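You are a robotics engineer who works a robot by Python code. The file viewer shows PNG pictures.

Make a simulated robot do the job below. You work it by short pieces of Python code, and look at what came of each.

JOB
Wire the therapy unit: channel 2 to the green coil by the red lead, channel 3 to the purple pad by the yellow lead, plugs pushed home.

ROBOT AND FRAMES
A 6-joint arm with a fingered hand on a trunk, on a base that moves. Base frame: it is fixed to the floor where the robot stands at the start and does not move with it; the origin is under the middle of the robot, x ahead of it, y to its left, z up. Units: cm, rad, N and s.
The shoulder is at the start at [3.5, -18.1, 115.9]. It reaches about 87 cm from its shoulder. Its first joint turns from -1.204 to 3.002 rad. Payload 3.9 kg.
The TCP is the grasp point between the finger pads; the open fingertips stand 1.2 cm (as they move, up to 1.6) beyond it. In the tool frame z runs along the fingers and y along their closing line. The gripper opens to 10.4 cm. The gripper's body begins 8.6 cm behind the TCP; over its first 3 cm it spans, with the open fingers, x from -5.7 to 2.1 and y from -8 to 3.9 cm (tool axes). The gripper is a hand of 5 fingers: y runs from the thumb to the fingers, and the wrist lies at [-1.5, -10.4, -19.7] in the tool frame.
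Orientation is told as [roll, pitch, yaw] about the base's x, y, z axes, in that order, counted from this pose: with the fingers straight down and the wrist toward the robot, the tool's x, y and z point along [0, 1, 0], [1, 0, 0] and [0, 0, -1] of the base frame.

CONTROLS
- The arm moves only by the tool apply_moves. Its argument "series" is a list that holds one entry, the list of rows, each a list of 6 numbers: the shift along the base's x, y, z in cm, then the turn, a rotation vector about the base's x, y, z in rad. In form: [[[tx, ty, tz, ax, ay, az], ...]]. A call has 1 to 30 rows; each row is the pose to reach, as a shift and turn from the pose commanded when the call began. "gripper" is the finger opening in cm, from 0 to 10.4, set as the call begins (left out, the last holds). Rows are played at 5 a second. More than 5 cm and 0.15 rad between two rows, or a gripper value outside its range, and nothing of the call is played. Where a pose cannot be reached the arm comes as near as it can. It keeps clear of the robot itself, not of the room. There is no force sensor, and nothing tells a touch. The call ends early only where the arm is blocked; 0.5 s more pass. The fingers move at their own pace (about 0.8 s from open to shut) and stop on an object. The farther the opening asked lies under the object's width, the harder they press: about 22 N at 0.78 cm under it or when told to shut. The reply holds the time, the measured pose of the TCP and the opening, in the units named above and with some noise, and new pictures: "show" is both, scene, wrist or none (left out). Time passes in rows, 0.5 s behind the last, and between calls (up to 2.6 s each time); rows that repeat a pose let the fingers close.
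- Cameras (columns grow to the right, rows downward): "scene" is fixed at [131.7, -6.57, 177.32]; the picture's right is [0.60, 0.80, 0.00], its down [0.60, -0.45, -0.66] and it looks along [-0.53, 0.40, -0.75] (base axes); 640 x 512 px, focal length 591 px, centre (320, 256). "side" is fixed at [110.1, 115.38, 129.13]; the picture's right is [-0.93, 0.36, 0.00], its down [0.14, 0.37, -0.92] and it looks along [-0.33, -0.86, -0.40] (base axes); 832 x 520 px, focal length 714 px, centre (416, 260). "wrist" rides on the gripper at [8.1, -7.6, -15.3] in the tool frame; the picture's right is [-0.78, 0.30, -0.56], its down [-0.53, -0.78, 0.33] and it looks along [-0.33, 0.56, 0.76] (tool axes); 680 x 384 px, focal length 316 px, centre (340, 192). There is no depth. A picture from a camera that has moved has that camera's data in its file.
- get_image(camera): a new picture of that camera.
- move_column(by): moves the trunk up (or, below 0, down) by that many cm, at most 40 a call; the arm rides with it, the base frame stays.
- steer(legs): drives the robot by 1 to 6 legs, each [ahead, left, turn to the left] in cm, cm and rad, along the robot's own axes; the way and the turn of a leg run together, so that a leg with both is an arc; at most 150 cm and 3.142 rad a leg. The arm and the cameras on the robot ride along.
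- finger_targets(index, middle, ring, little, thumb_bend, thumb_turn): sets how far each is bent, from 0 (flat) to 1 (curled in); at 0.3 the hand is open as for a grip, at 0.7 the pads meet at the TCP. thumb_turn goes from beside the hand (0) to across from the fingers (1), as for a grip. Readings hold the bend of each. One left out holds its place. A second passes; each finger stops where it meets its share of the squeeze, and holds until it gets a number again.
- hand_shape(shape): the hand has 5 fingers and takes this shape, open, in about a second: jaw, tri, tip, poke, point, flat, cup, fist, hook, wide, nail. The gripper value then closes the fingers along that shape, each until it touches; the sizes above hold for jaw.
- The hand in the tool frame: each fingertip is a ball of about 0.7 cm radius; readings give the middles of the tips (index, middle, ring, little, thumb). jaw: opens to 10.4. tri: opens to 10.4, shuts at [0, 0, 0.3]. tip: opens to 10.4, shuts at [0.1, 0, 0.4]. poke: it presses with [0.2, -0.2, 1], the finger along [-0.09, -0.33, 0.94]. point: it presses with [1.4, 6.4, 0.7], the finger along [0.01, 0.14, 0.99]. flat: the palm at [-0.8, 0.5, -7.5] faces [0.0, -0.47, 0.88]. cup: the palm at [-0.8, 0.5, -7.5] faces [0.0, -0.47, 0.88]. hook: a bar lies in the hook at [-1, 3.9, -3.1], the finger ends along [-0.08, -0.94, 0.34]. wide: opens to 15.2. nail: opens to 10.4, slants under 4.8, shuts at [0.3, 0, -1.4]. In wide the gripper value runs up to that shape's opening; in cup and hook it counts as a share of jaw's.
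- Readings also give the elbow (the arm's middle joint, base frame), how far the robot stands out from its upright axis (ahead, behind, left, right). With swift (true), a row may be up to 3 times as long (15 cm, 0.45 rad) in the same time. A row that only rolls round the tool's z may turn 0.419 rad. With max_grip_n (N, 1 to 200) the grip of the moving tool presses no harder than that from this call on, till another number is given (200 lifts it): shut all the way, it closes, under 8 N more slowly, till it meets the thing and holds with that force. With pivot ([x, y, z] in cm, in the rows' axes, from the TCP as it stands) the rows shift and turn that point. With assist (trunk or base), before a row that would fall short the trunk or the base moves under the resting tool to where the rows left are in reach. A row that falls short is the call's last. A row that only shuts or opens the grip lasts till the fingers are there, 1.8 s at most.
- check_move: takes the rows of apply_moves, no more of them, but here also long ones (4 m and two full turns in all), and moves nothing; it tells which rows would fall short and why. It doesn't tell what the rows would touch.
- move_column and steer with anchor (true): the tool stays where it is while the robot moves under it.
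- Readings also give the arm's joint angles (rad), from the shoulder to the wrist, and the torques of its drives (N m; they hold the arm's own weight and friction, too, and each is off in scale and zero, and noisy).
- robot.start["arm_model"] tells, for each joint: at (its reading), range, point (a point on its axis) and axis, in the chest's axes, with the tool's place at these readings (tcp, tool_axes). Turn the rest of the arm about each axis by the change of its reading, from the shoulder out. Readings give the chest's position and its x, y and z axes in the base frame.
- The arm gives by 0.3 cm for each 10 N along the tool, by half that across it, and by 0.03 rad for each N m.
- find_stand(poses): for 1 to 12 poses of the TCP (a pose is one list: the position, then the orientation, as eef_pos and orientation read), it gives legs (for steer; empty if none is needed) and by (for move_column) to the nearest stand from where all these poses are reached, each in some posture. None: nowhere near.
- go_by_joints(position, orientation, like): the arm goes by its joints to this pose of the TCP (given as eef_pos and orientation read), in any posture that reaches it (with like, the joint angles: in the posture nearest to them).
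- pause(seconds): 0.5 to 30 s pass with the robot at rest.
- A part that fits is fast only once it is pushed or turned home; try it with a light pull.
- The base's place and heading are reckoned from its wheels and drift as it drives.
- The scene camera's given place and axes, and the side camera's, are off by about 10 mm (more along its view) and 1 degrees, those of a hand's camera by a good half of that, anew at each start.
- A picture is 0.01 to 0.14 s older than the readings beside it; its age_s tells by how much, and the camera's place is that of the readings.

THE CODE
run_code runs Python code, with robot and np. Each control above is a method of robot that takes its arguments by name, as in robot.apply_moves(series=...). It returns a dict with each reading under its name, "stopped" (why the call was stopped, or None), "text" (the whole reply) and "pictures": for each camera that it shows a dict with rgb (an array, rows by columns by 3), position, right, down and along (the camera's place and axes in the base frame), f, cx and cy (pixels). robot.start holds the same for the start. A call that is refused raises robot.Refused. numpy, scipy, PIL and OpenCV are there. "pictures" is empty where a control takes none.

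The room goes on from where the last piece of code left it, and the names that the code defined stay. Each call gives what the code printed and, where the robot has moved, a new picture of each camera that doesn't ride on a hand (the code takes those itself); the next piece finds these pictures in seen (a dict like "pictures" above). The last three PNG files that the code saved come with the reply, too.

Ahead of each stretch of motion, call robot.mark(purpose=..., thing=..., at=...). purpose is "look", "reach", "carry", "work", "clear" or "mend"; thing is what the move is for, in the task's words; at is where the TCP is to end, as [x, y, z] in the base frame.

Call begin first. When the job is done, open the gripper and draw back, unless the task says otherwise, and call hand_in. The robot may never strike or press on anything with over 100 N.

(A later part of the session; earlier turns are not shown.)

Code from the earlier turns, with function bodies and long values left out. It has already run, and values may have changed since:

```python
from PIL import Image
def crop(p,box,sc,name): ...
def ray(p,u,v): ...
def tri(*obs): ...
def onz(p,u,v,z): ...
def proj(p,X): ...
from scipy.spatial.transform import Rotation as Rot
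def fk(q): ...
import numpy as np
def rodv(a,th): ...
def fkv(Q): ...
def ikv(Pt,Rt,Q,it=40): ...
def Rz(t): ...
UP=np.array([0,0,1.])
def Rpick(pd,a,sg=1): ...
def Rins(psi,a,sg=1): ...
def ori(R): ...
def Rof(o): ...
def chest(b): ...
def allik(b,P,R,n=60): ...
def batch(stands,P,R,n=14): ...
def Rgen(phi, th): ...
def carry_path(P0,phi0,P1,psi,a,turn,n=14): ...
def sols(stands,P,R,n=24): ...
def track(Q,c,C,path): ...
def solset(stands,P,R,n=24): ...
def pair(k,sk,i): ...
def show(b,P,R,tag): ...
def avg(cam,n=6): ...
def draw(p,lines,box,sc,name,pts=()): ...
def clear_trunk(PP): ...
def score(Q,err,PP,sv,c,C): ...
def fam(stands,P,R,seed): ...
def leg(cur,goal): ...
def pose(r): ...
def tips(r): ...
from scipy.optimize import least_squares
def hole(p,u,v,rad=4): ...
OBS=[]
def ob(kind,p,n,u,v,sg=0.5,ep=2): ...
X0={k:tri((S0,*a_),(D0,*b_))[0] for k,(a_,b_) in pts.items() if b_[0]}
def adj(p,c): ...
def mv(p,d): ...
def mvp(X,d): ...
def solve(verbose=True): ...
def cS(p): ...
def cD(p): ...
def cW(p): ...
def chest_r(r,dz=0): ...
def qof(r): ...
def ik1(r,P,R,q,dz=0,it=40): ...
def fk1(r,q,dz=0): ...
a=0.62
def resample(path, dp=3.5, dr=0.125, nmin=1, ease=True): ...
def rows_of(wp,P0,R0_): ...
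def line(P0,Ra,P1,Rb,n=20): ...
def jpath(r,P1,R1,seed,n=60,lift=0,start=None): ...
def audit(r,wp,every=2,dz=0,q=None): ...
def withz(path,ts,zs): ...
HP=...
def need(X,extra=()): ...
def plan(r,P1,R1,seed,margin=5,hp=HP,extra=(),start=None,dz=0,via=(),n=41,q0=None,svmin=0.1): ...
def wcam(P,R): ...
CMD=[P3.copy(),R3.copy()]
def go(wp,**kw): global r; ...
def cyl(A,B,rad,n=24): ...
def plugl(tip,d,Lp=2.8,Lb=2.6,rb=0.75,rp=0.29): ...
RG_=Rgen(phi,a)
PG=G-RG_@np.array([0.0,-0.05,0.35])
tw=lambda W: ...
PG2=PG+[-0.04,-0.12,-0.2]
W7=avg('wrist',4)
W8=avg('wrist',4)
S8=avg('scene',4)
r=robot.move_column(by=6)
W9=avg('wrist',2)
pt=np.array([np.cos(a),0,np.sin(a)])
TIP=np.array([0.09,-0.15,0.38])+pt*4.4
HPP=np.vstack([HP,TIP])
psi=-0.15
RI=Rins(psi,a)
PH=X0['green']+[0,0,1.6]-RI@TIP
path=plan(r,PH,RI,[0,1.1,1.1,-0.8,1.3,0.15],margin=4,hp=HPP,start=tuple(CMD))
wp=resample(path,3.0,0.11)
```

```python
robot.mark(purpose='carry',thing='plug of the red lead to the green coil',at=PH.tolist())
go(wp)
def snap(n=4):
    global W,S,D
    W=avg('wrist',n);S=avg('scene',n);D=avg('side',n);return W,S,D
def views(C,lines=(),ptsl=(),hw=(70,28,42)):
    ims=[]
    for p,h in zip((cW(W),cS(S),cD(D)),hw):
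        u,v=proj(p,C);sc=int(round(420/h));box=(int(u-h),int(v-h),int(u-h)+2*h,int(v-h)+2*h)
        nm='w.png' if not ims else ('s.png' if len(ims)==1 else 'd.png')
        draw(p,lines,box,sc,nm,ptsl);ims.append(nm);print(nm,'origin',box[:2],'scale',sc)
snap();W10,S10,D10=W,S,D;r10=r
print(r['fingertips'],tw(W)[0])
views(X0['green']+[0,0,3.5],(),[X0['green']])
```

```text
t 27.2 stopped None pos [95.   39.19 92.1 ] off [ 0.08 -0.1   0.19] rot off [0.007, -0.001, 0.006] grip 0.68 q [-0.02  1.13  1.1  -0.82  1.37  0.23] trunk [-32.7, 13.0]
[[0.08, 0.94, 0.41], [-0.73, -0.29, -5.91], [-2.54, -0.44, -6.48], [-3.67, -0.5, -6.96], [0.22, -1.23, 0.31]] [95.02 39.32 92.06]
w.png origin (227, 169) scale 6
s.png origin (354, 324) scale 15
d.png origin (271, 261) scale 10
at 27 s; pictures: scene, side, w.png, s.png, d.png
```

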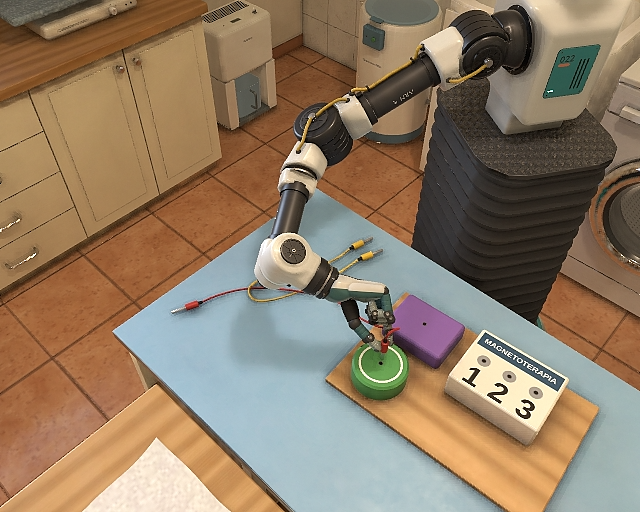

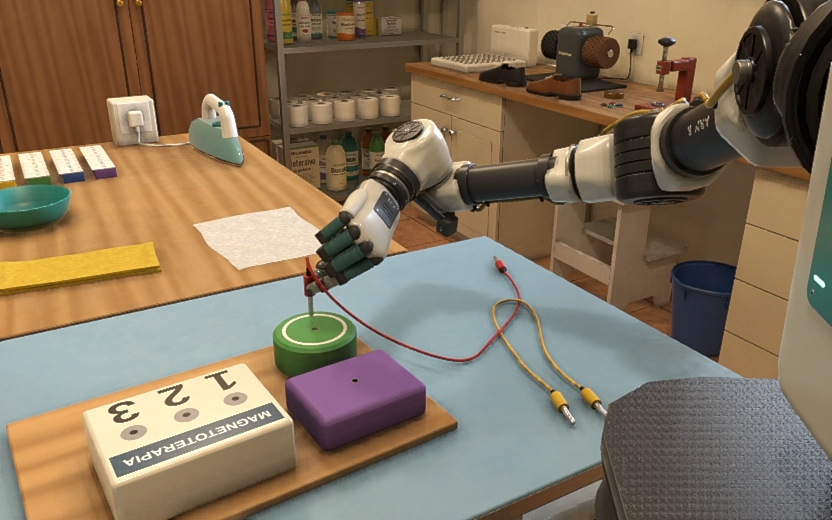

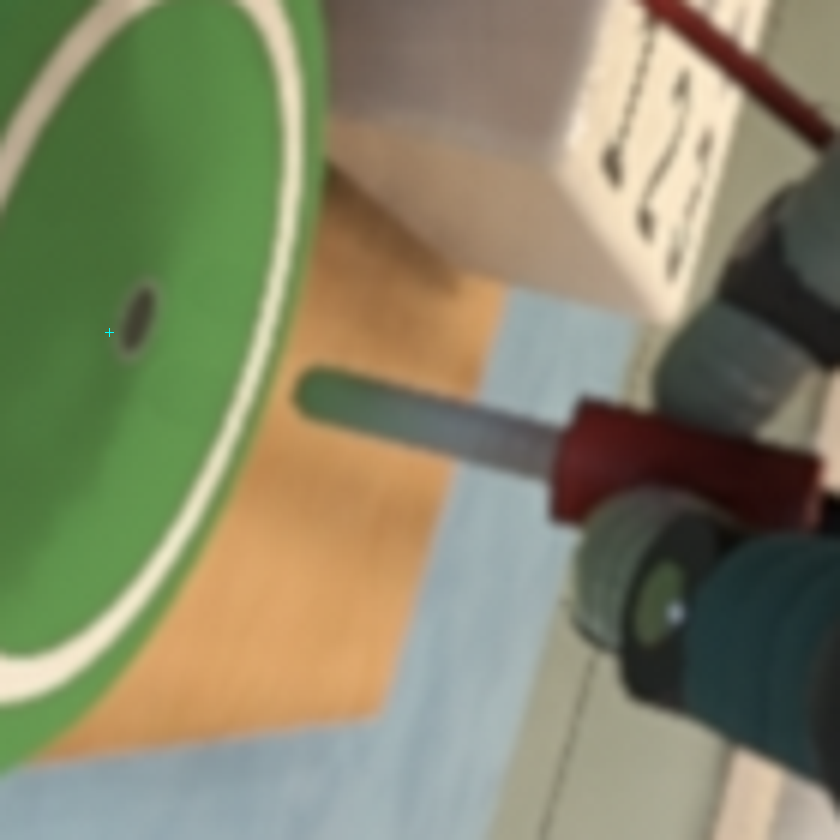

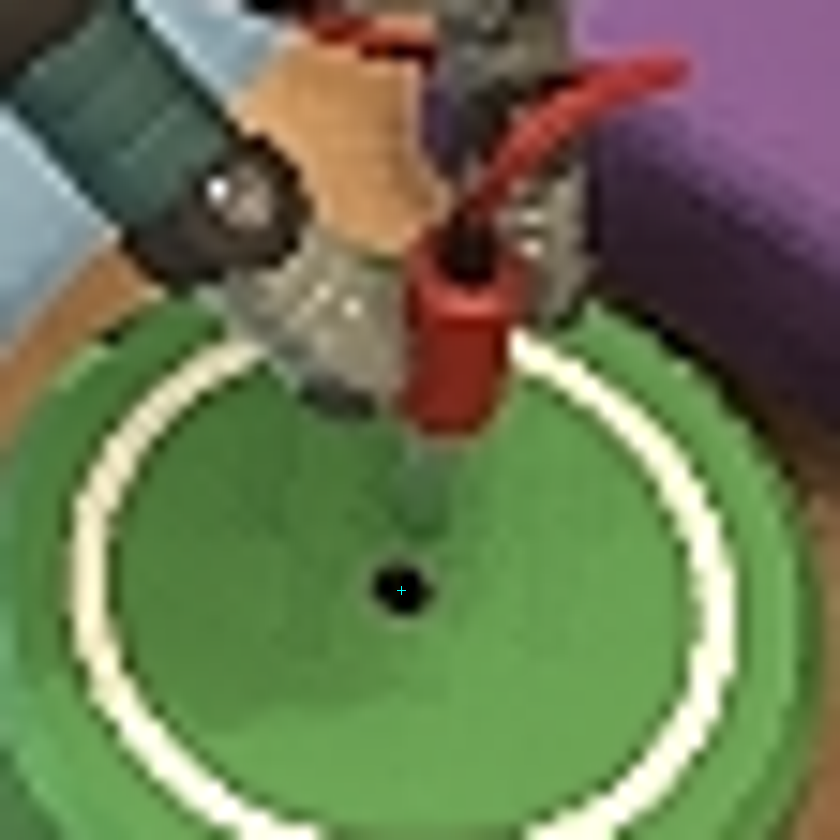

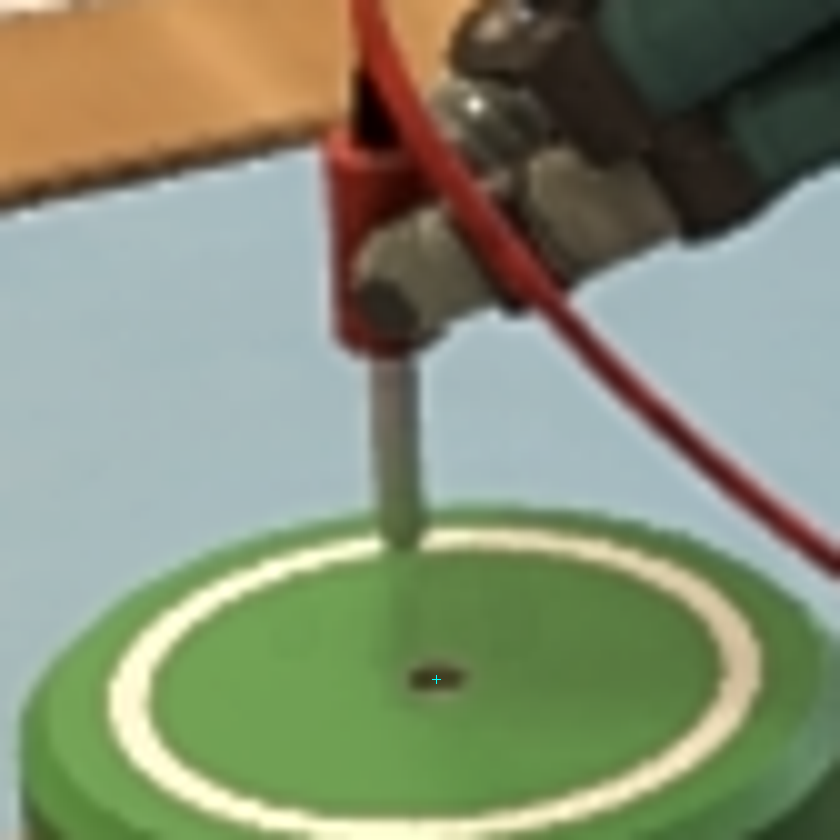

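```python
def ehole(p,u,v,rad=8):
    # centroid of the dark spot, threshold halfway between spot and surround
    g=p['rgb'].astype(float).sum(2)
    for _ in range(3):
        yy,xx=np.mgrid[int(v)-rad-1:int(v)+rad+2,int(u)-rad-1:int(u)+rad+2]
        m=np.hypot(xx+.5-u,yy+.5-v)<=rad;G=g[yy,xx];lo=G[m].min();hi=np.median(G[m])
        w=np.maximum(lo+0.6*(hi-lo)-G,0)*m;u=(w*(xx+.5)).sum()/w.sum();v=(w*(yy+.5)).sum()/w.sum()
    return u,v
hw_=ehole(W10,227+138/6,169+321/6);print(hw_,227+138/6,169+321/6)
ob('W',W10,'green',*hw_,0.7)
solve()
def local(p,X,uv):
    q=dict(p);z=(X-p['position'])@p['along'];e=np.array(uv)-proj(p,X)
    q['position']=p['position']-(p['right']*e[0]+p['down']*e[1])*z/p['f'];return q
def HS(k): 
    return [o[3:5] for o in OBS if o[0]=='S' and isinstance(o[2],str) and o[2]==k][0],[o[3:5] for o in OBS if o[0]=='D' and isinstance(o[2],str) and o[2]==k][0]
def cams(k,hw):
    hs,hd=HS(k);return local(cW(W),X0[k],hw),local(cS(S),X0[k],hs),local(cD(D),X0[k],hd)
def fitplug(cs,pt_obs,line_obs,x0):
    # pt_obs: (cam, distance from the tip, u, v, sigma); line_obs: (cam,u,v,sigma) on the axis
    def res(x):
        d=np.array([x[3],x[4],1]);d/=np.linalg.norm(d);o=[]
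        for c,L,u,v,sg in pt_obs:
            e=proj(cs[c],x[:3]+d*L)-[u,v];t=proj(cs[c],x[:3]+d*5)-proj(cs[c],x[:3]);t/=np.linalg.norm(t)
            o+=[(e[0]*t[1]-e[1]*t[0])/sg,(e@t)/(sg*(1.5 if L<1 else 4))]
        for c,u,v,sg in line_obs:
            A=proj(cs[c],x[:3]);t=proj(cs[c],x[:3]+d*5)-A;t/=np.linalg.norm(t);e=A-[u,v];o.append((e[0]*t[1]-e[1]*t[0])/sg)
        return np.array(o)
    so=least_squares(res,[*x0,0,0]);d=np.array([so.x[3],so.x[4],1]);print('res',so.fun);return so.x[:3],d/np.linalg.norm(d)
cs=cams('green',hw_)
w=lambda u,v:(227+u/6,169+v/6);sc_=lambda u,v:(354+u/15,324+v/15);dd=lambda u,v:(271+u/10,261+v/10)
tip,up=fitplug(cs,[(0,0.3,*w(322,394),0.4),(0,2.95,*w(570,461),0.4),(2,0.3,*dd(402,528),0.3),(2,5.55,*dd(376,152),0.3),(1,5.55,*sc_(466,275),0.4),(1,2.95,*sc_(450,402),0.5)],[(2,*dd(394,370),0.3)],X0['green']+[0,0,1.6])
print('tip-hole',tip-X0['green'],'axis',up.round(3).tolist())
def plugl(tip,up,Lp=2.95,Lb=2.6,rb=0.65,rp=0.29):
    return cyl(tip+up*0.3,tip+up*Lp,rp)+cyl(tip+up*Lp,tip+up*(Lp+Lb),rb)+[[tip,tip+up*6.5]]
def views2(cs,C,lines=(),ptsl=(),hw=(70,28,42)):
    for p,h,nm in zip(cs,hw,('w.png','s.png','d.png')):
        u,v=proj(p,C);sc=int(round(420/h));box=(int(u-h),int(v-h),int(u-h)+2*h,int(v-h)+2*h)
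        draw(p,lines,box,sc,nm,ptsl);print(nm,'origin',box[:2],'scale',sc)
views2(cs,X0['green']+[0,0,3.5],plugl(tip,up),[X0['green']])
```

```text
(np.float64(250.01631649530623), np.float64(222.22463120250336)) 250.0 222.5
S [0.5091, -0.2188, -0.5307, 0.007, 0.0083, 0.0037]
D [-0.1215, 0.1796, 0.6015, 0.0028, -0.0023, -0.0054]
W [-0.2036, 0.2033, 0.0624, -0.0017, -0.0039, 0.0022]
d0 [1.2218, 1.8535, 0.0003]
d1 [1.1493, 0.0685, -0.0075]
LA [102.61  58.44  87.19] [0.04 0.06 0.06]
LB [103.36  55.36  87.19] [0.05 0.06 0.06]
LC [117.75  61.94  87.2 ] [0.07 0.08 0.06]
LD [118.45  58.9   87.19] [0.07 0.07 0.06]
boardA [89.63 30.99 81.11] [0.15 0.15 0.12]
boardB [83.64 57.17 81.11] [0.14 0.19 0.12]
boardC [123.92  66.53  81.12] [0.11 0.1  0.12]
boardD [130.09  40.33  81.12] [0.15 0.23 0.12]
c1 [106.64  53.46  87.21] [0.04 0.05 0.06]
c2 [111.49  54.6   87.21] [0.05 0.05 0.06]
c3 [116.34  55.75  87.22] [0.06 0.06 0.06]
green [95.21 39.27 85.73] [0.04 0.04 0.05]
purple [93.64 51.8  85.42] [0.03 0.04 0.06]
r1back [59.86 21.47 80.86] [0.2  0.22 0.11]
r1tip [58.53 15.67 80.7 ] [0.17 0.08 0.22]
r2back [63.85 20.66 80.86] [0.19 0.21 0.11]
r2f [63.06 17.81 80.68] [0.15 0.05 0.3 ]
r2r [63.47 20.34 80.53] [0.26 0.05 0.54]
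r2tip [62.44 14.87 80.65] [0.13 0.08 0.23]
tabA [54.35  4.26 79.68] [0.17 0.15 0.16]
tabB [45.17 62.97 79.68] [0.19 0.18 0.16]
y1back [66.45 56.17 80.86] [0.15 0.16 0.11]
y1tip [67.32 62.04 80.69] [0.15 0.16 0.16]
y2back [70.35 55.55 80.86] [0.15 0.16 0.11]
y2tip [71.3  61.38 80.7 ] [0.14 0.16 0.15]
res W [97.42 70.16 93.56] 2 [ 4.74 -3.87]
res W boardA 1 [ 2.56 -0.95]
res W [62.11 19.03 85.19] 2 [0.01 2.72]
res [-0.01  0.    0.27 -0.5  -0.23 -0.   -0.1   0.71 -0.08  0.19  0.96  0.15  0.79]
tip-hole [ 0.27 -0.16  1.78] axis [0.012, 0.016, 1.0]
w.png origin (232, 166) scale 6
s.png origin (354, 324) scale 15
d.png origin (271, 261) scale 10
at 27 s; pictures: w.png, s.png, d.png
```

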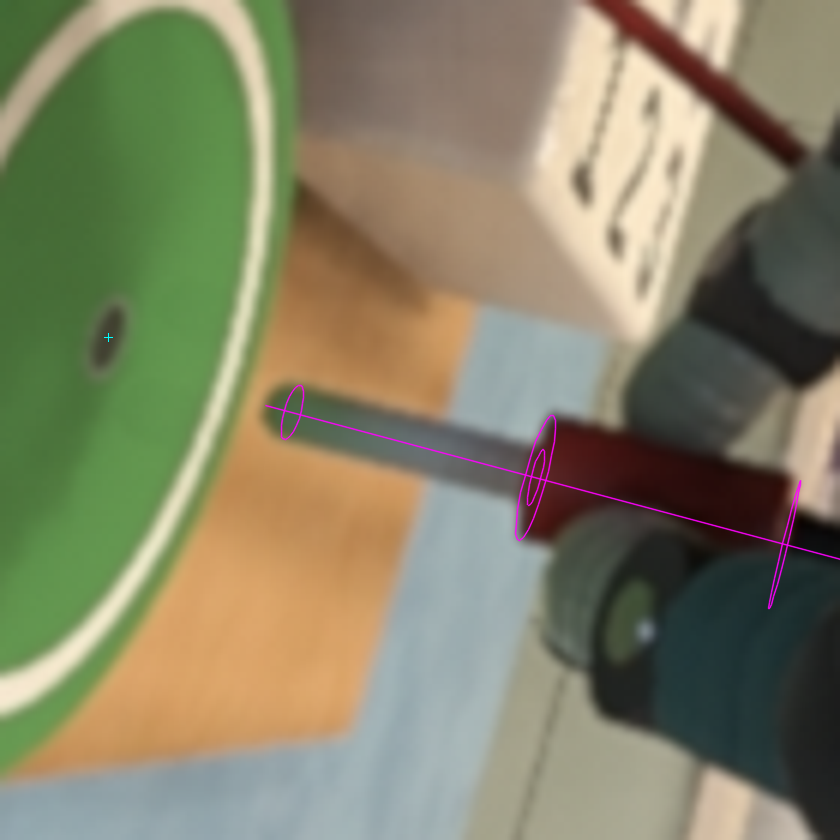

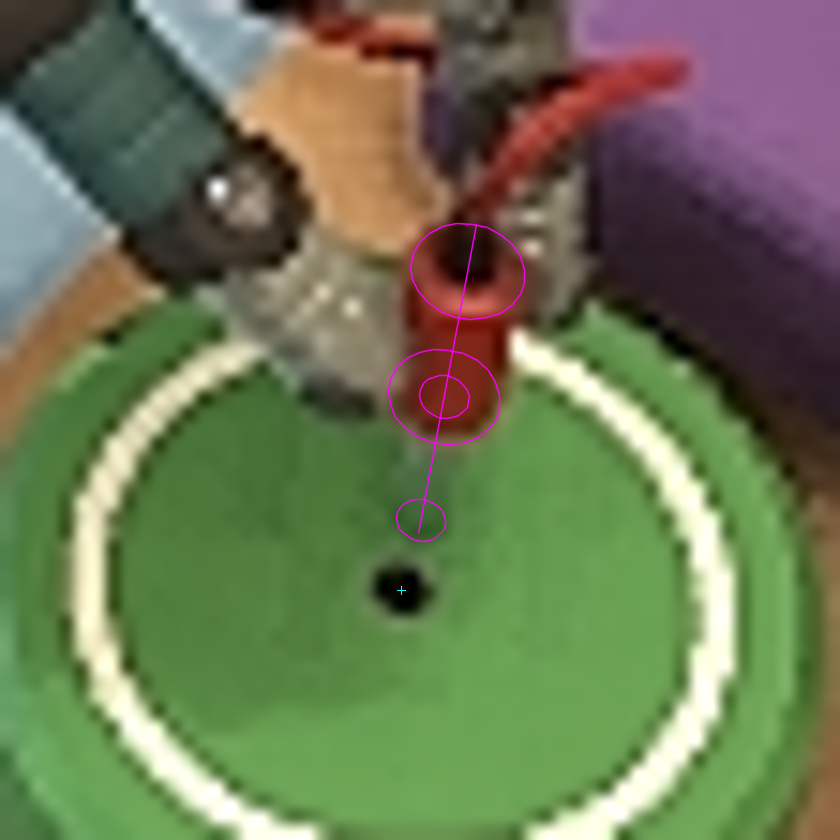

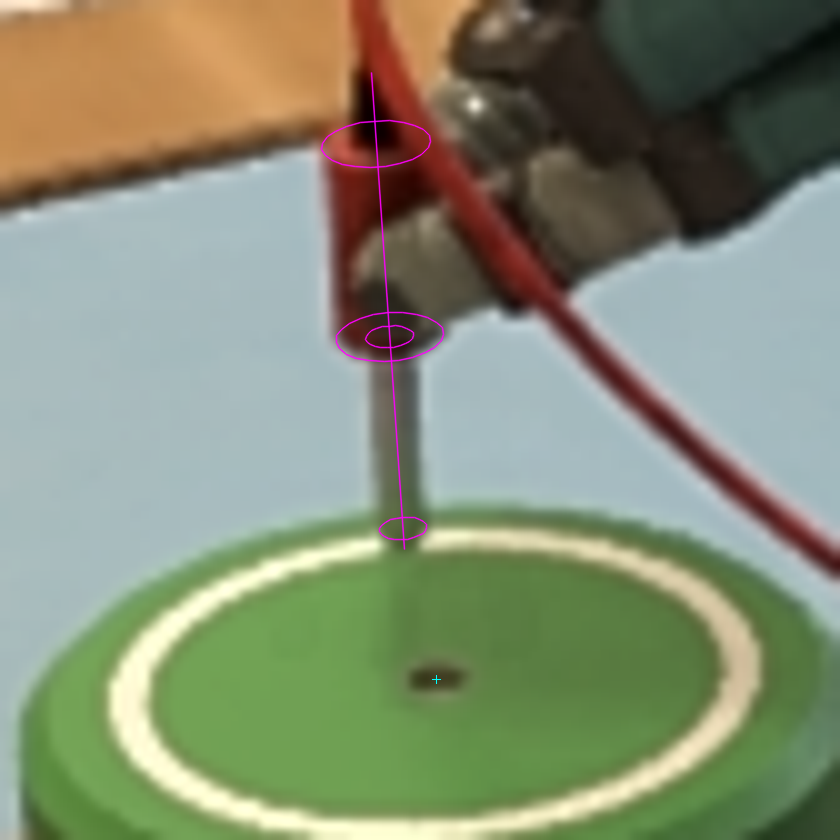

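```python
def aligned(tip,up,k,h):
    # commanded pose that puts the pin upright, its tip h above the hole
    Pm,Rm=tw(W);ax=np.cross(up,UP);dR=Rot.from_rotvec(ax).as_matrix()
    Pn=X0[k]+[0,0,h]+dR@(Pm-tip)
    return CMD[0]+(Pn-Pm),dR@CMD[1]
Pm,Rm=tw(W);print('tip in tool',Rm.T@(tip-Pm),'axis in tool',Rm.T@up)
Pa,Ra=aligned(tip,up,'green',0.3);print(Pa-CMD[0])
robot.mark(purpose='carry',thing='plug of the red lead to the green coil',at=Pa.tolist())
go([(Pa+[0,0,0.8],Ra),(Pa+[0,0,0.25],Ra),(Pa,Ra)])
Pm0,Rm0=Pm,Rm;tipT=Rm.T@(tip-Pm);upT=Rm.T@up
snap();Pm,Rm=tw(W);tip=Pm+Rm@tipT;up=Rm@upT;print('predicted tip-hole',tip-X0['green'],up.round(3).tolist())
hw_=ehole(W,*proj(cW(W),X0['green']),6);print(hw_,proj(cW(W),X0['green']))
cs=cams('green',hw_);views2(cs,X0['green']+[0,0,2],plugl(tip,up),[X0['green']],(46,24,30))
```

```text
tip in tool [ 3.42 -0.17  3.03] axis in tool [-0.82  0.02 -0.57]
[-0.32  0.09 -1.48]
t 28.4 stopped None pos [94.7  39.25 90.77] off [ 0.1  -0.14  0.35] rot off [0.004, -0.003, 0.008] grip 0.68 q [ 0.    1.09  1.06 -0.84  1.4   0.2 ] trunk [-32.7, 13.0]
predicted tip-hole [ 0.02 -0.09  0.62] [-0.0, -0.002, 1.0]
(np.float64(271.9329608938547), np.float64(230.71787709497207)) [266.91 229.69]
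w.png origin (256, 192) scale 9
s.png origin (357, 333) scale 18
d.png origin (283, 284) scale 14
at 28 s; pictures: scene, side, w.png, s.png, d.png
```

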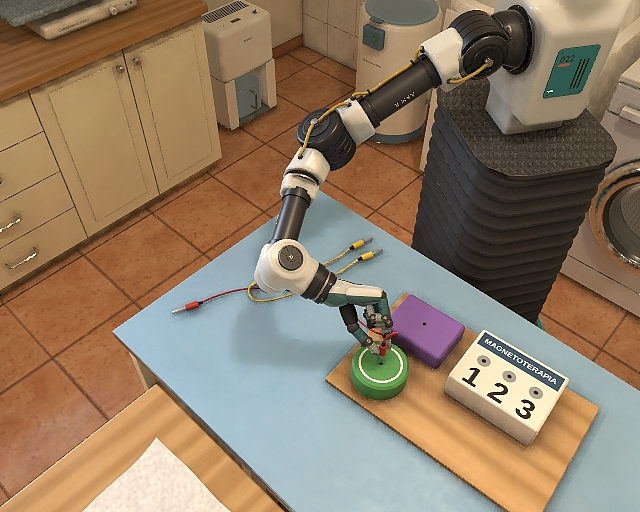

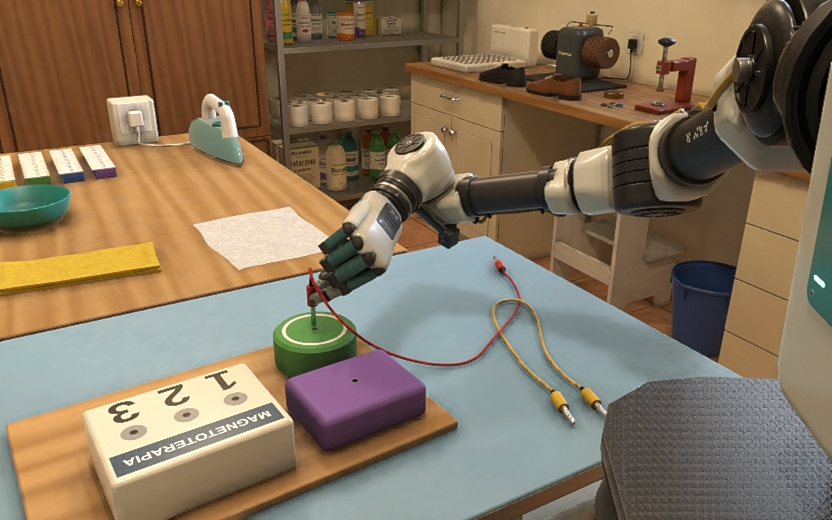

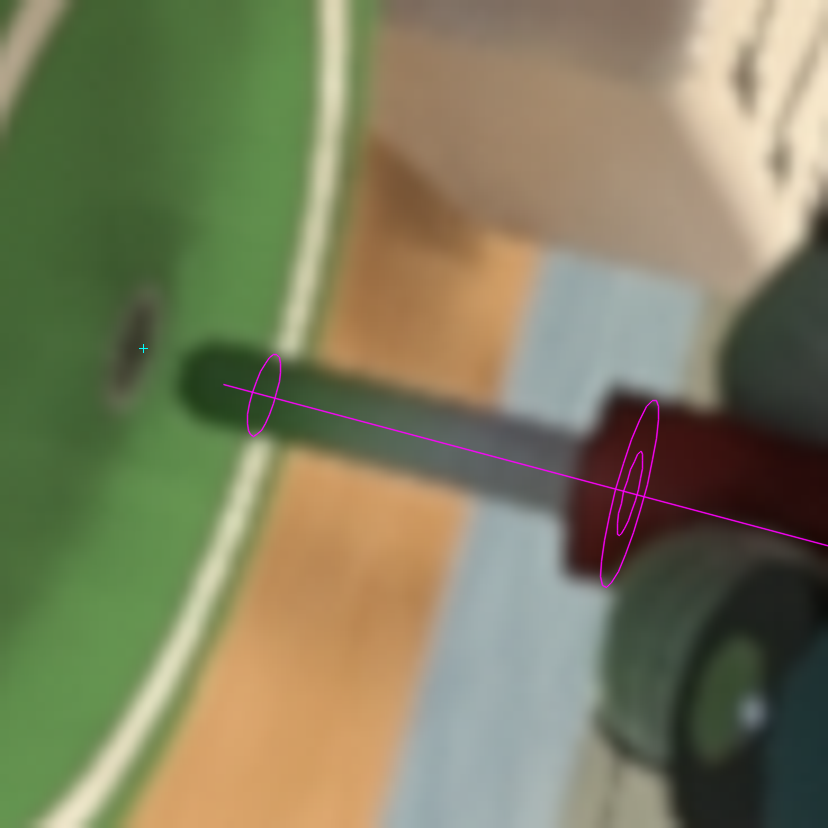

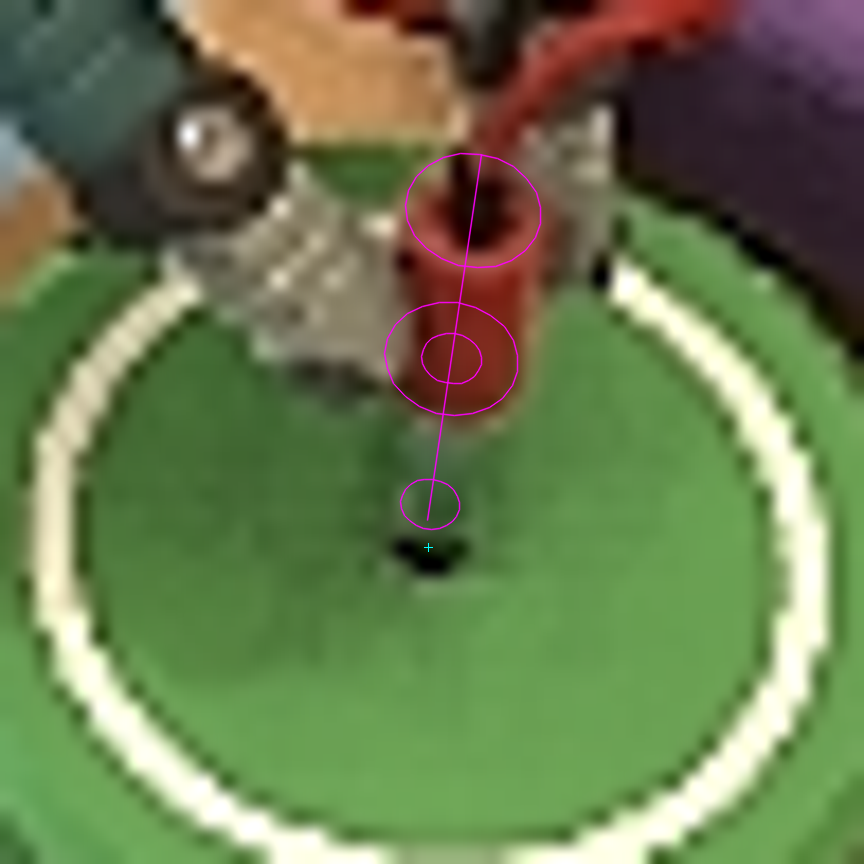

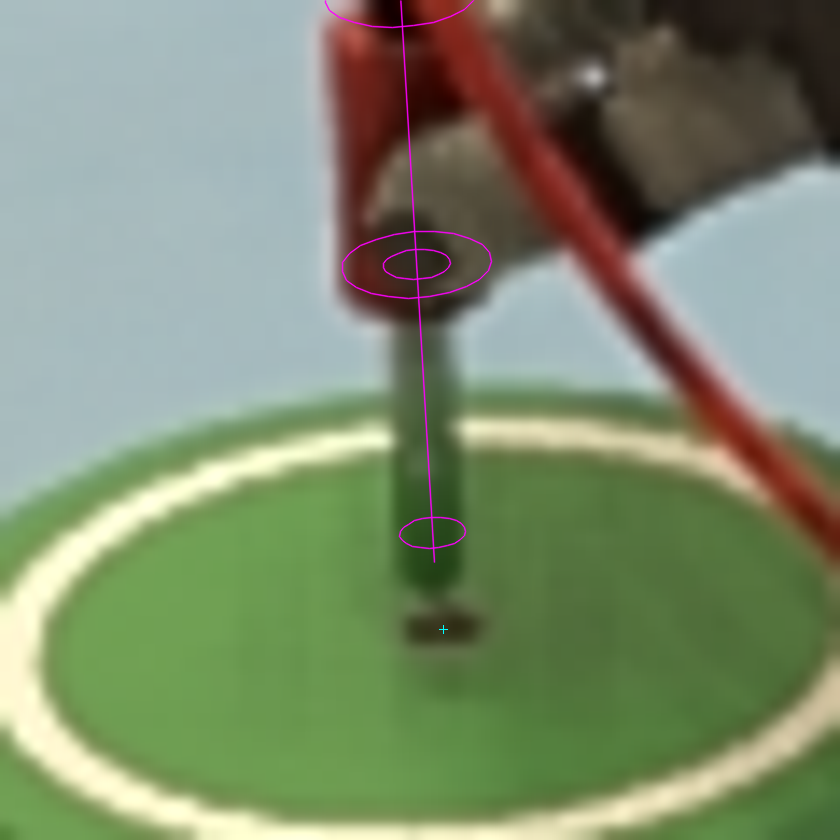

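```python
w=lambda u,v:(256+u/9,192+v/9);sc_=lambda u,v:(357+u/18,333+v/18);dd=lambda u,v:(283+u/14,284+v/14)
cs=cams('green',w(133,347))
tip,up=fitplug(cs,[(0,0.3,*w(220,383),0.4),(0,2.95,*w(592,482),0.4),(2,0.3,*dd(431,566),0.3),(1,5.55,*sc_(474,218),0.4),(1,2.95,*sc_(460,378),0.5)],[(2,*dd(423,335),0.3),(2,*dd(398,10),0.4)],X0['green']+[0,0,0.4])
print('tip-hole',tip-X0['green'],'axis',up.round(3).tolist())
```

```text
res [ 0.25 -0.23  0.2  -0.68 -0.17  0.82 -0.08 -0.25  0.93  0.1   1.05 -0.37]
tip-hole [ 0.05 -0.07  0.36] axis [-0.003, -0.002, 1.0]
at 28 s; pictures: none, as the robot has not moved
```

```python
Pe=CMD[0]-(tip-X0['green']);Re=CMD[1].copy()   # pose with the tip at the hole's mouth
robot.mark(purpose='work',thing='push the red plug into the green coil',at=(Pe-[0,0,3.2]).tolist())
tq0=np.array(r['joint torques'])
go([(Pe+[0,0,z],Re) for z in (0.15,-0.2,-0.6,-1.1,-1.6)])
print(np.array(r['joint torques'])-tq0,r['fingertips'])
snap(3)
def ghost(depth,k): return plugl(X0[k]-UP*depth,UP)[1:4]
hs,hd=HS('green');cs=(cW(W),local(cS(S),X0['green'],hs),local(cD(D),X0['green'],hd))
views2(cs,X0['green']+[0,0,2],ghost(1.6,'green'),[X0['green']],(52,24,30))
```

```text
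t 29.8 stopped None pos [94.55 39.52 88.92] off [0.01 0.07 0.45] rot off [0.004, -0.006, 0.009] grip 0.67 q [ 0.03  1.05  1.01 -0.89  1.41  0.17] trunk [-32.7, 13.0]
[-0.38 -1.47 -0.18 -0.68 -0.52 -0.25  0.  ] [[0.53, 0.92, 0.42], [-0.73, -0.29, -5.91], [-2.54, -0.44, -6.48], [-3.67, -0.5, -6.96], [0.1, -1.2, 0.23]]
w.png origin (277, 197) scale 8
s.png origin (357, 333) scale 18
d.png origin (283, 284) scale 14
at 30 s; pictures: scene, side, w.png, s.png, d.png
```

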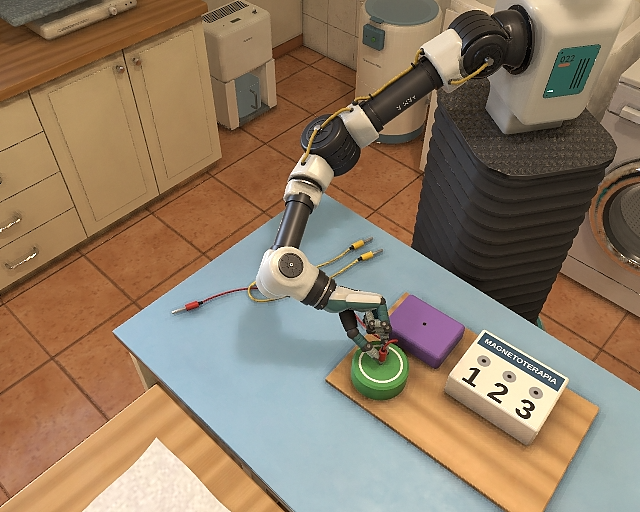

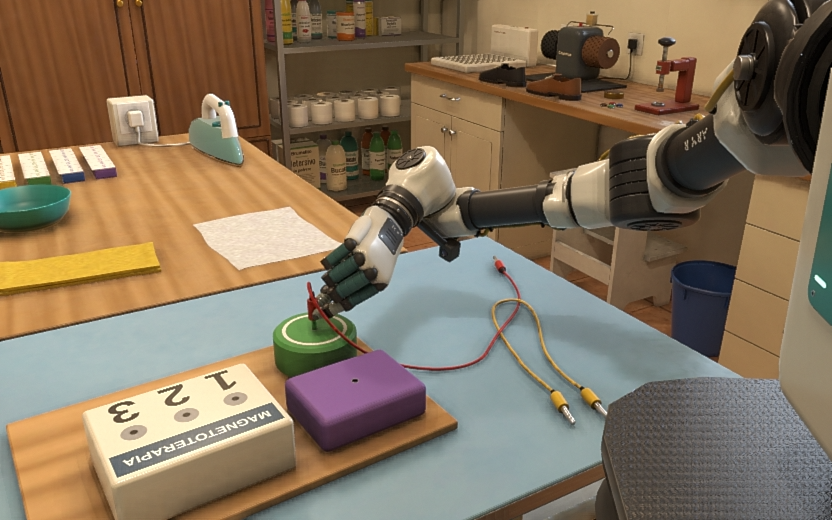

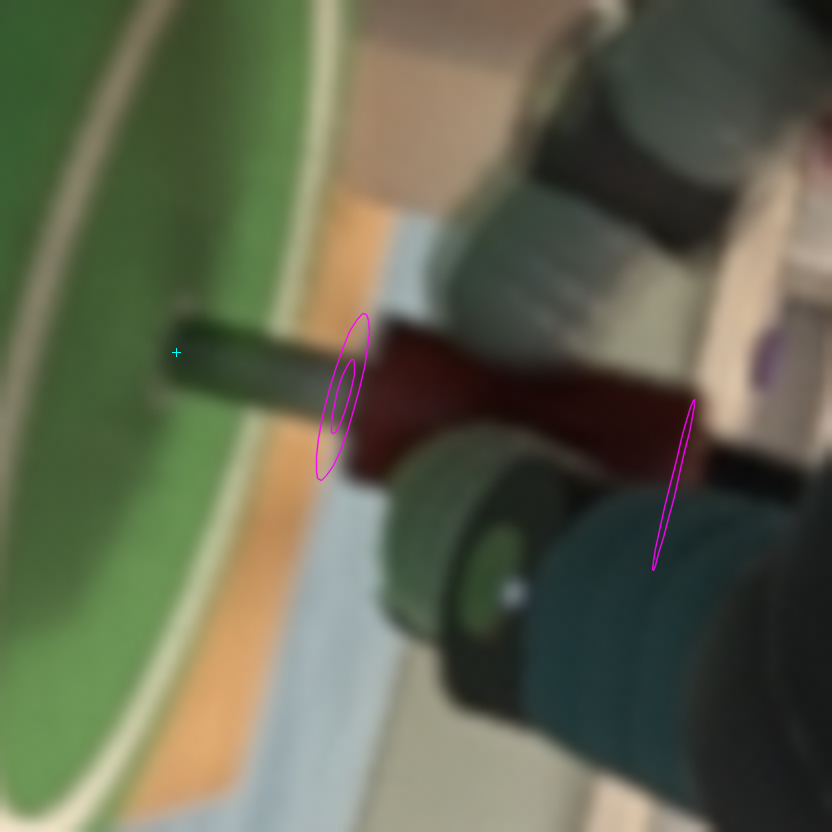

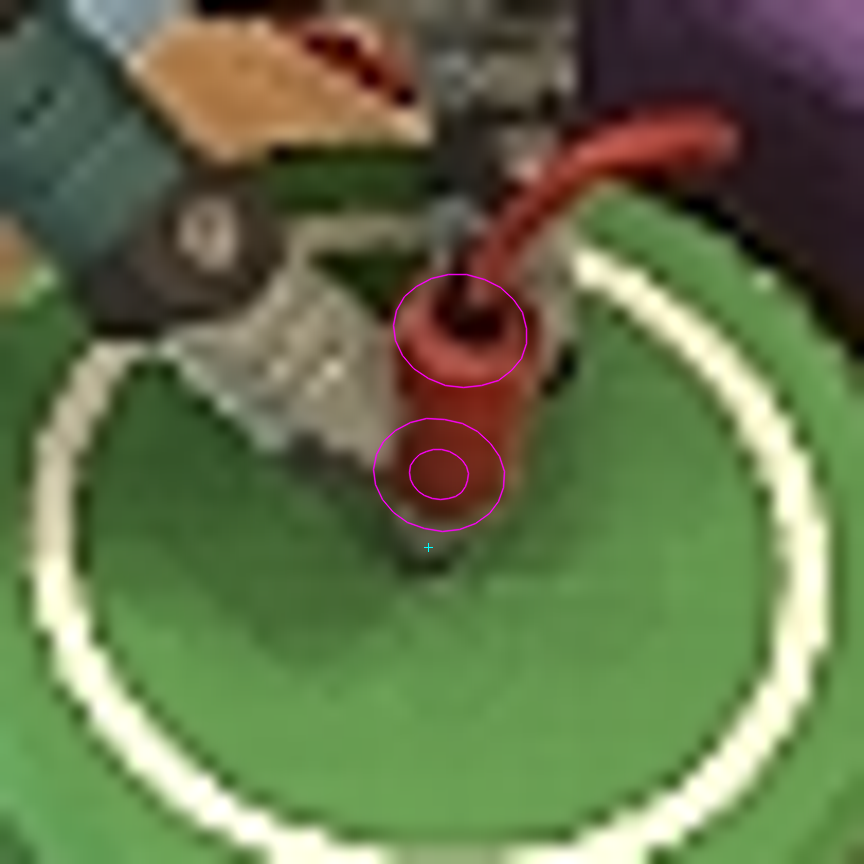

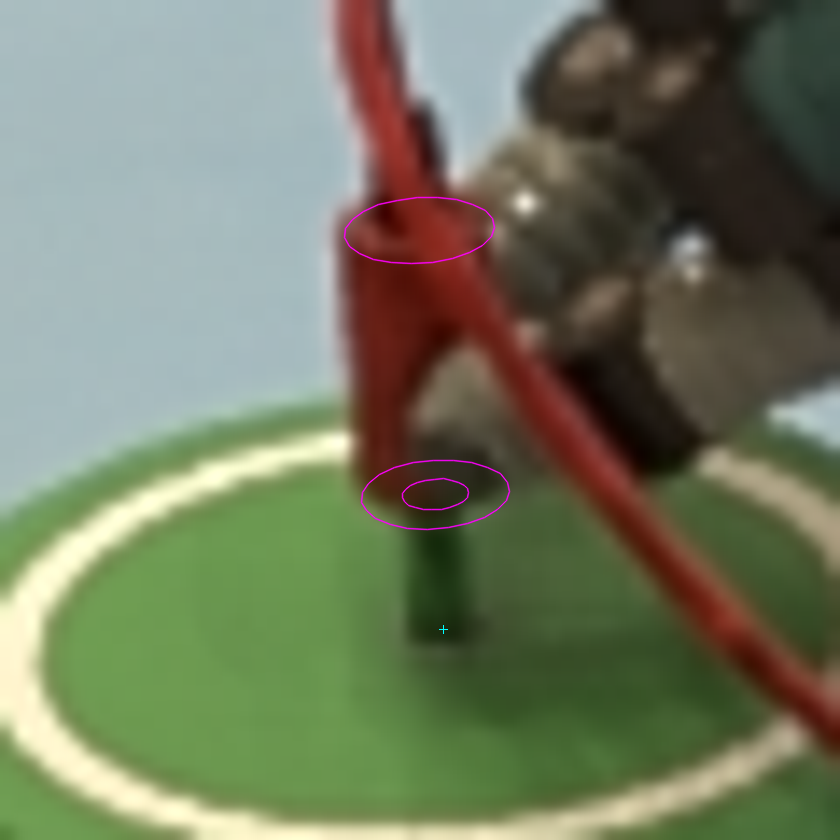

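```python
ps=[robot.get_image(camera='wrist')['pictures']['wrist'] for _ in range(4)]
print([p['age_s'] for p in ps])
ims=[np.array(Image.fromarray(p['rgb']).crop((280,190,400,300)).resize((600,550),Image.BICUBIC)) for p in ps]
ims=[np.clip((i/255.)**0.6*255,0,255).astype(np.uint8) for i in ims]
Image.fromarray(np.vstack([np.hstack(ims[:2]),np.hstack(ims[2:])])).save('a.png')
```

```text
[0.088, 0.088, 0.088, 0.088]
at 30 s; pictures: a.png
```

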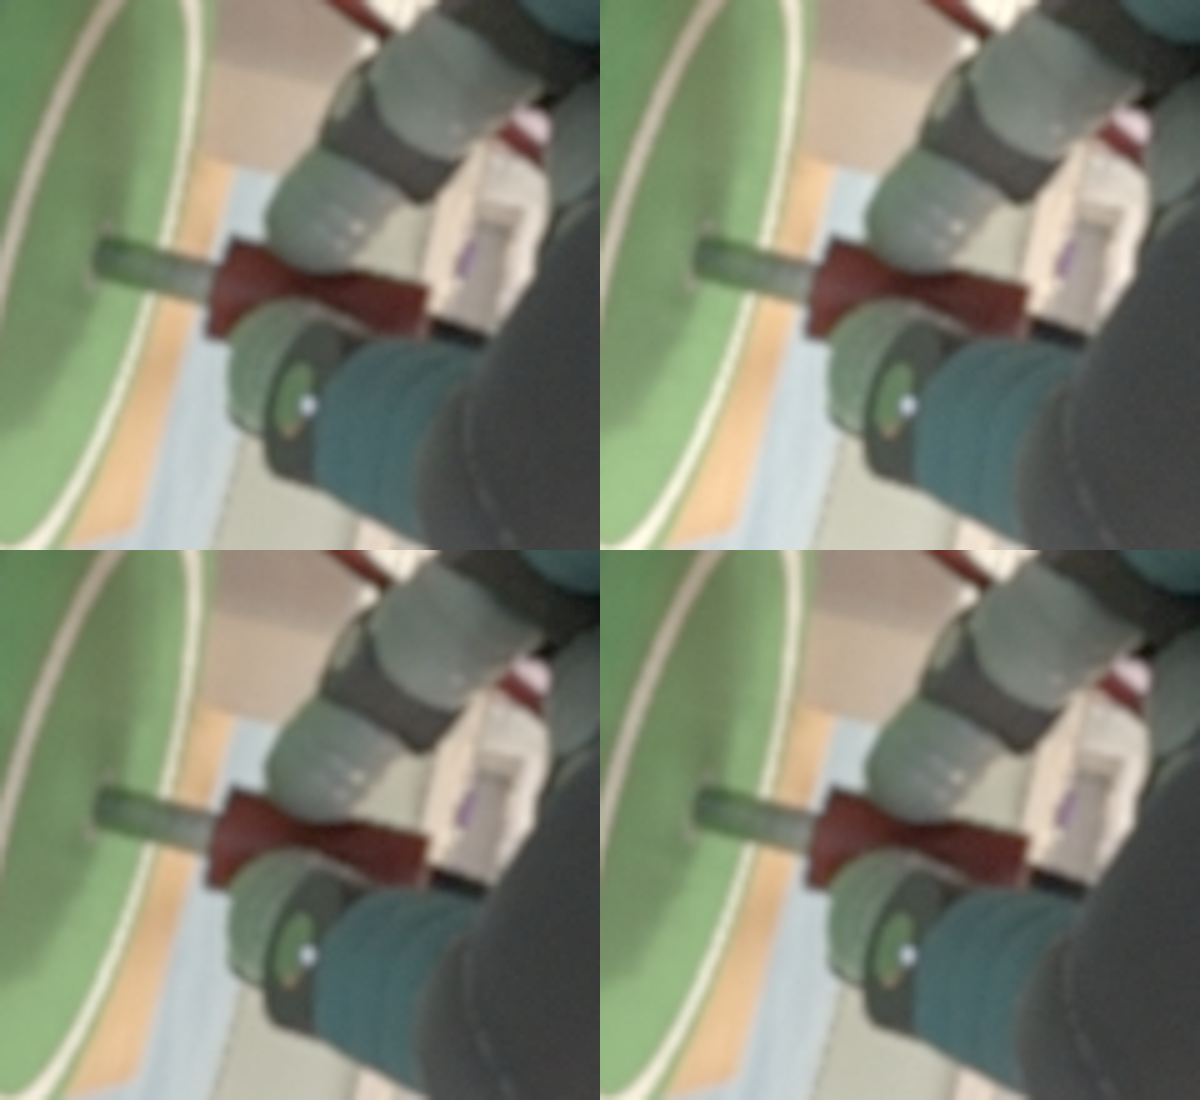

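```python
go([(Pe+[0.05,0,z],Re) for z in (-2.0,-2.4,-2.8,-3.1,-3.3)])
print(np.array(r['joint torques'])-tq0,r['fingertips'])
def gam(p,g=0.7):
    q=dict(p);q['rgb']=((p['rgb']/255.)**g*255).astype(np.uint8);return q
def look(k,depth=2.95,n=2):
    snap(n);hs,hd=HS(k);cs=(gam(cW(W)),local(cS(S),X0[k],hs),local(cD(D),X0[k],hd))
    views2(cs,X0[k]+[0,0,1.5],ghost(depth,k),[X0[k]],(52,24,30))
look('green')
```

```text
t 31.6 stopped None pos [94.36 39.46 87.46] off [-0.23  0.01  0.69] rot off [0.005, -0.008, 0.01] grip 0.52 q [ 0.05  1.01  0.97 -0.92  1.44  0.15] trunk [-32.7, 13.0]
[-1.1  -4.46 -0.01 -0.19 -1.53 -1.19  0.  ] [[0.27, 0.5, 0.27], [-0.85, -0.12, -5.83], [-2.46, -0.33, -6.47], [-3.67, -0.5, -6.96], [0.2, -0.72, 0.14]]
w.png origin (287, 201) scale 8
s.png origin (357, 334) scale 18
d.png origin (284, 288) scale 14
at 32 s; pictures: scene, side, w.png, s.png, d.png
```

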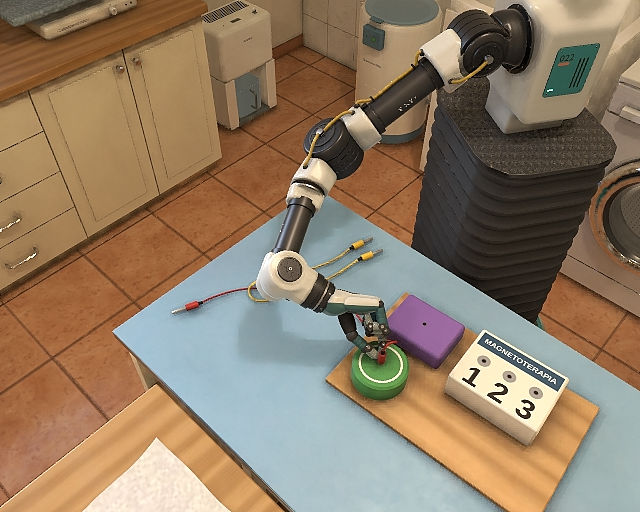

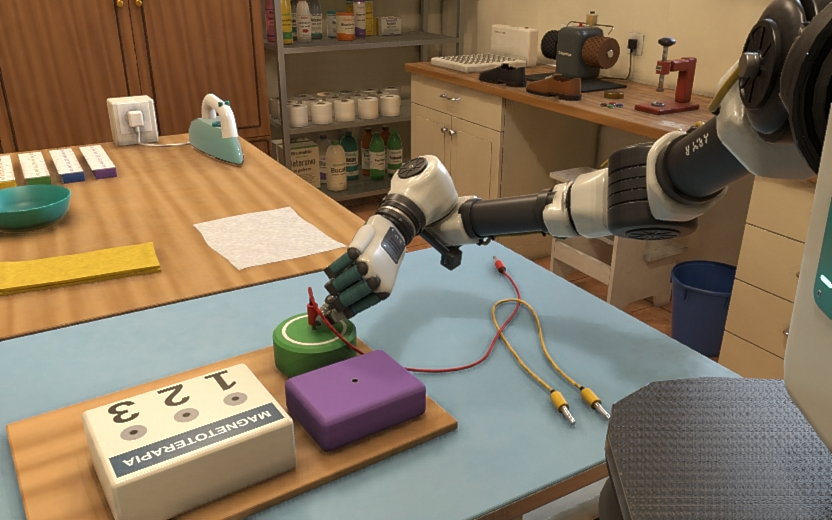

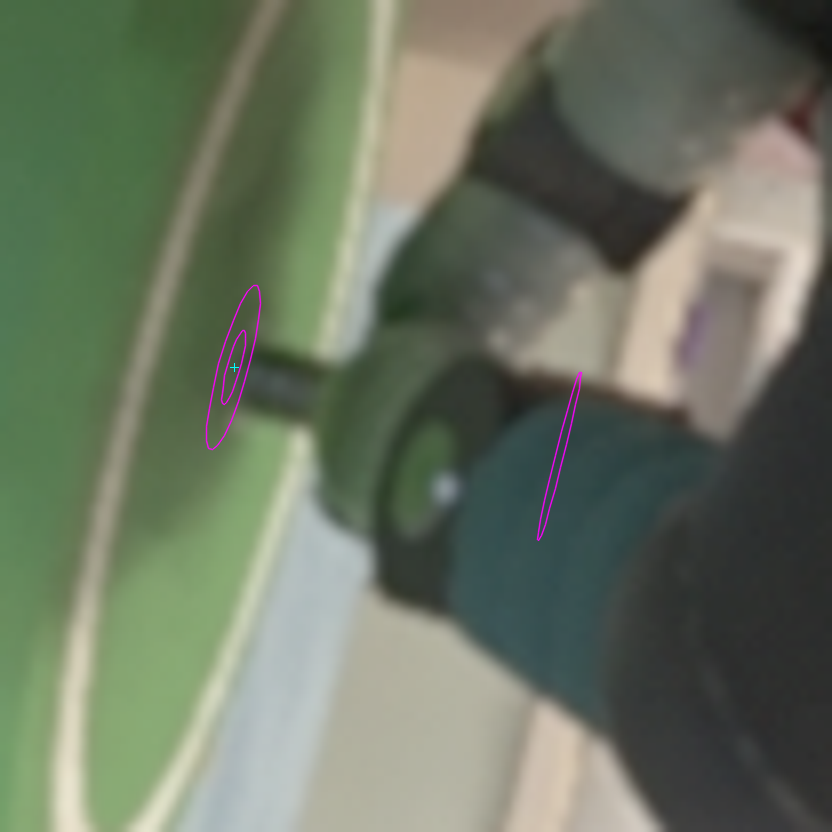

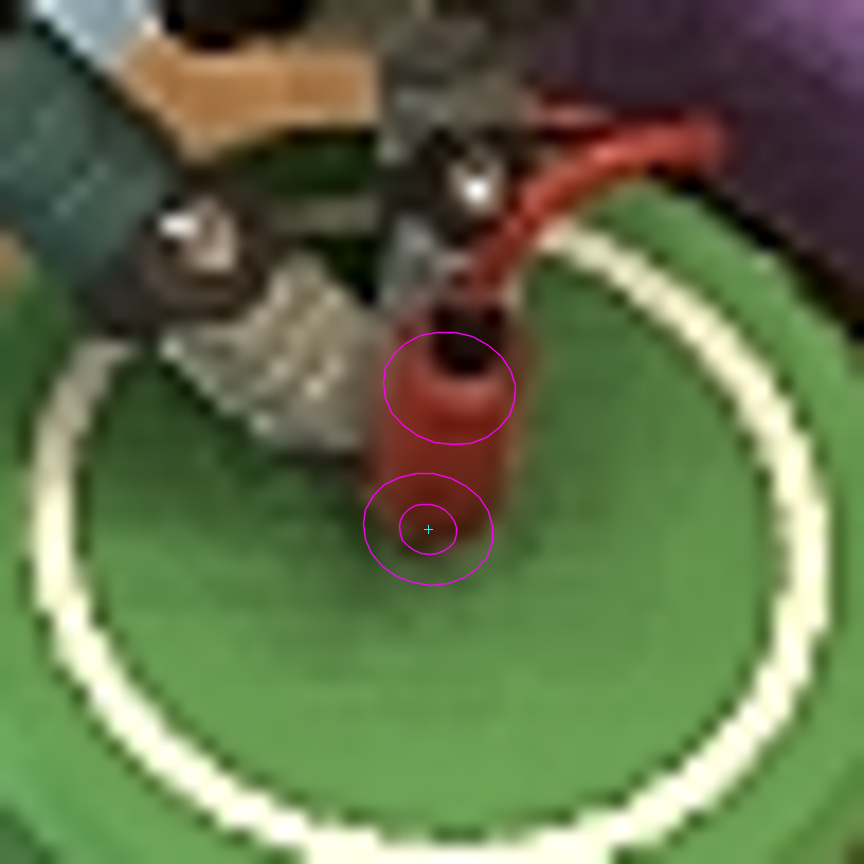

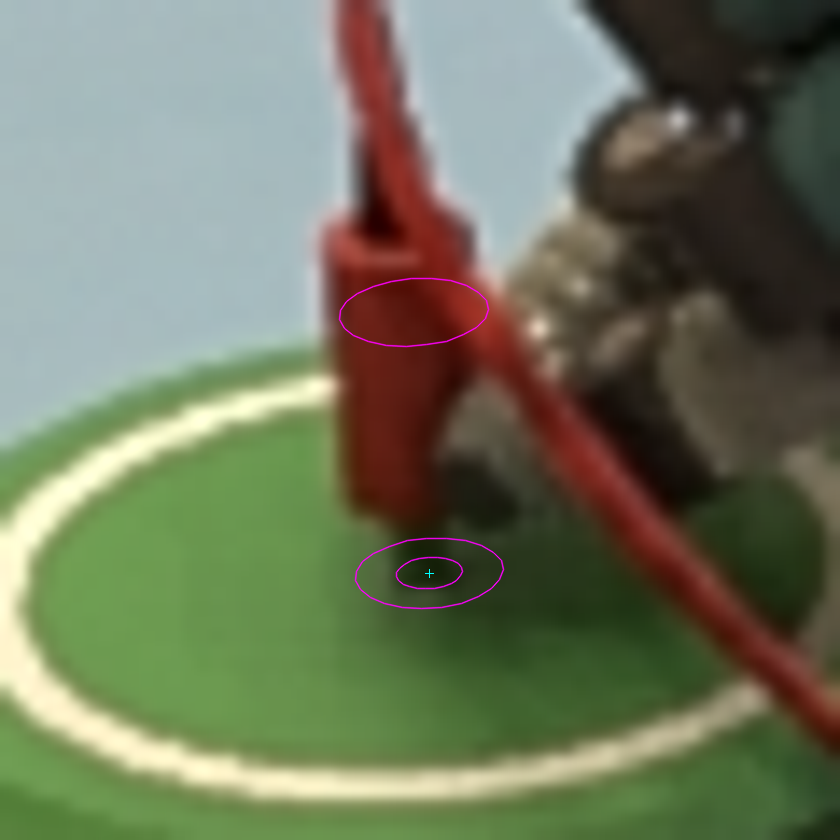

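```python
hv=np.array([np.cos(psi),np.sin(psi),0])
Ps=Pe+hv*0.15+[0,0,0.1]
robot.mark(purpose='mend',thing='take the red plug by its shoulder to press it home',at=Ps.tolist())
go([(Pe+[0,0,-2.9],Re),(Pe+[0,0,-1.8],Re),(Pe+hv*0.1+[0,0,-0.6],Re),(Ps,Re)],gripper=2.2)
print(np.array(r['joint torques'])-tq0,r['fingertips'])
snap(2);hs,hd=HS('green');cs=(gam(cW(W)),local(cS(S),X0['green'],hs),local(cD(D),X0['green'],hd))
views2(cs,X0['green']+[0,0,2.5],ghost(2.1,'green'),[X0['green']],(60,24,35))
```

```text
t 32.9 stopped None pos [94.78 39.54 90.44] off [0.09 0.11 0.27] rot off [0.006, -0.001, 0.008] grip 2.3 q [ 0.01  1.08  1.06 -0.85  1.39  0.2 ] trunk [-32.7, 13.0]
[ 0.03 -0.59  0.22  0.66  0.04 -0.01 -0.09] [[-0.02, 1.88, 0.32], [-0.88, -0.35, -4.73], [-2.47, -0.64, -5.77], [-3.55, -0.71, -6.33], [0.02, -1.94, 0.27]]
w.png origin (249, 182) scale 7
s.png origin (357, 331) scale 18
d.png origin (278, 275) scale 12
at 33 s; pictures: scene, side, w.png, s.png, d.png
```

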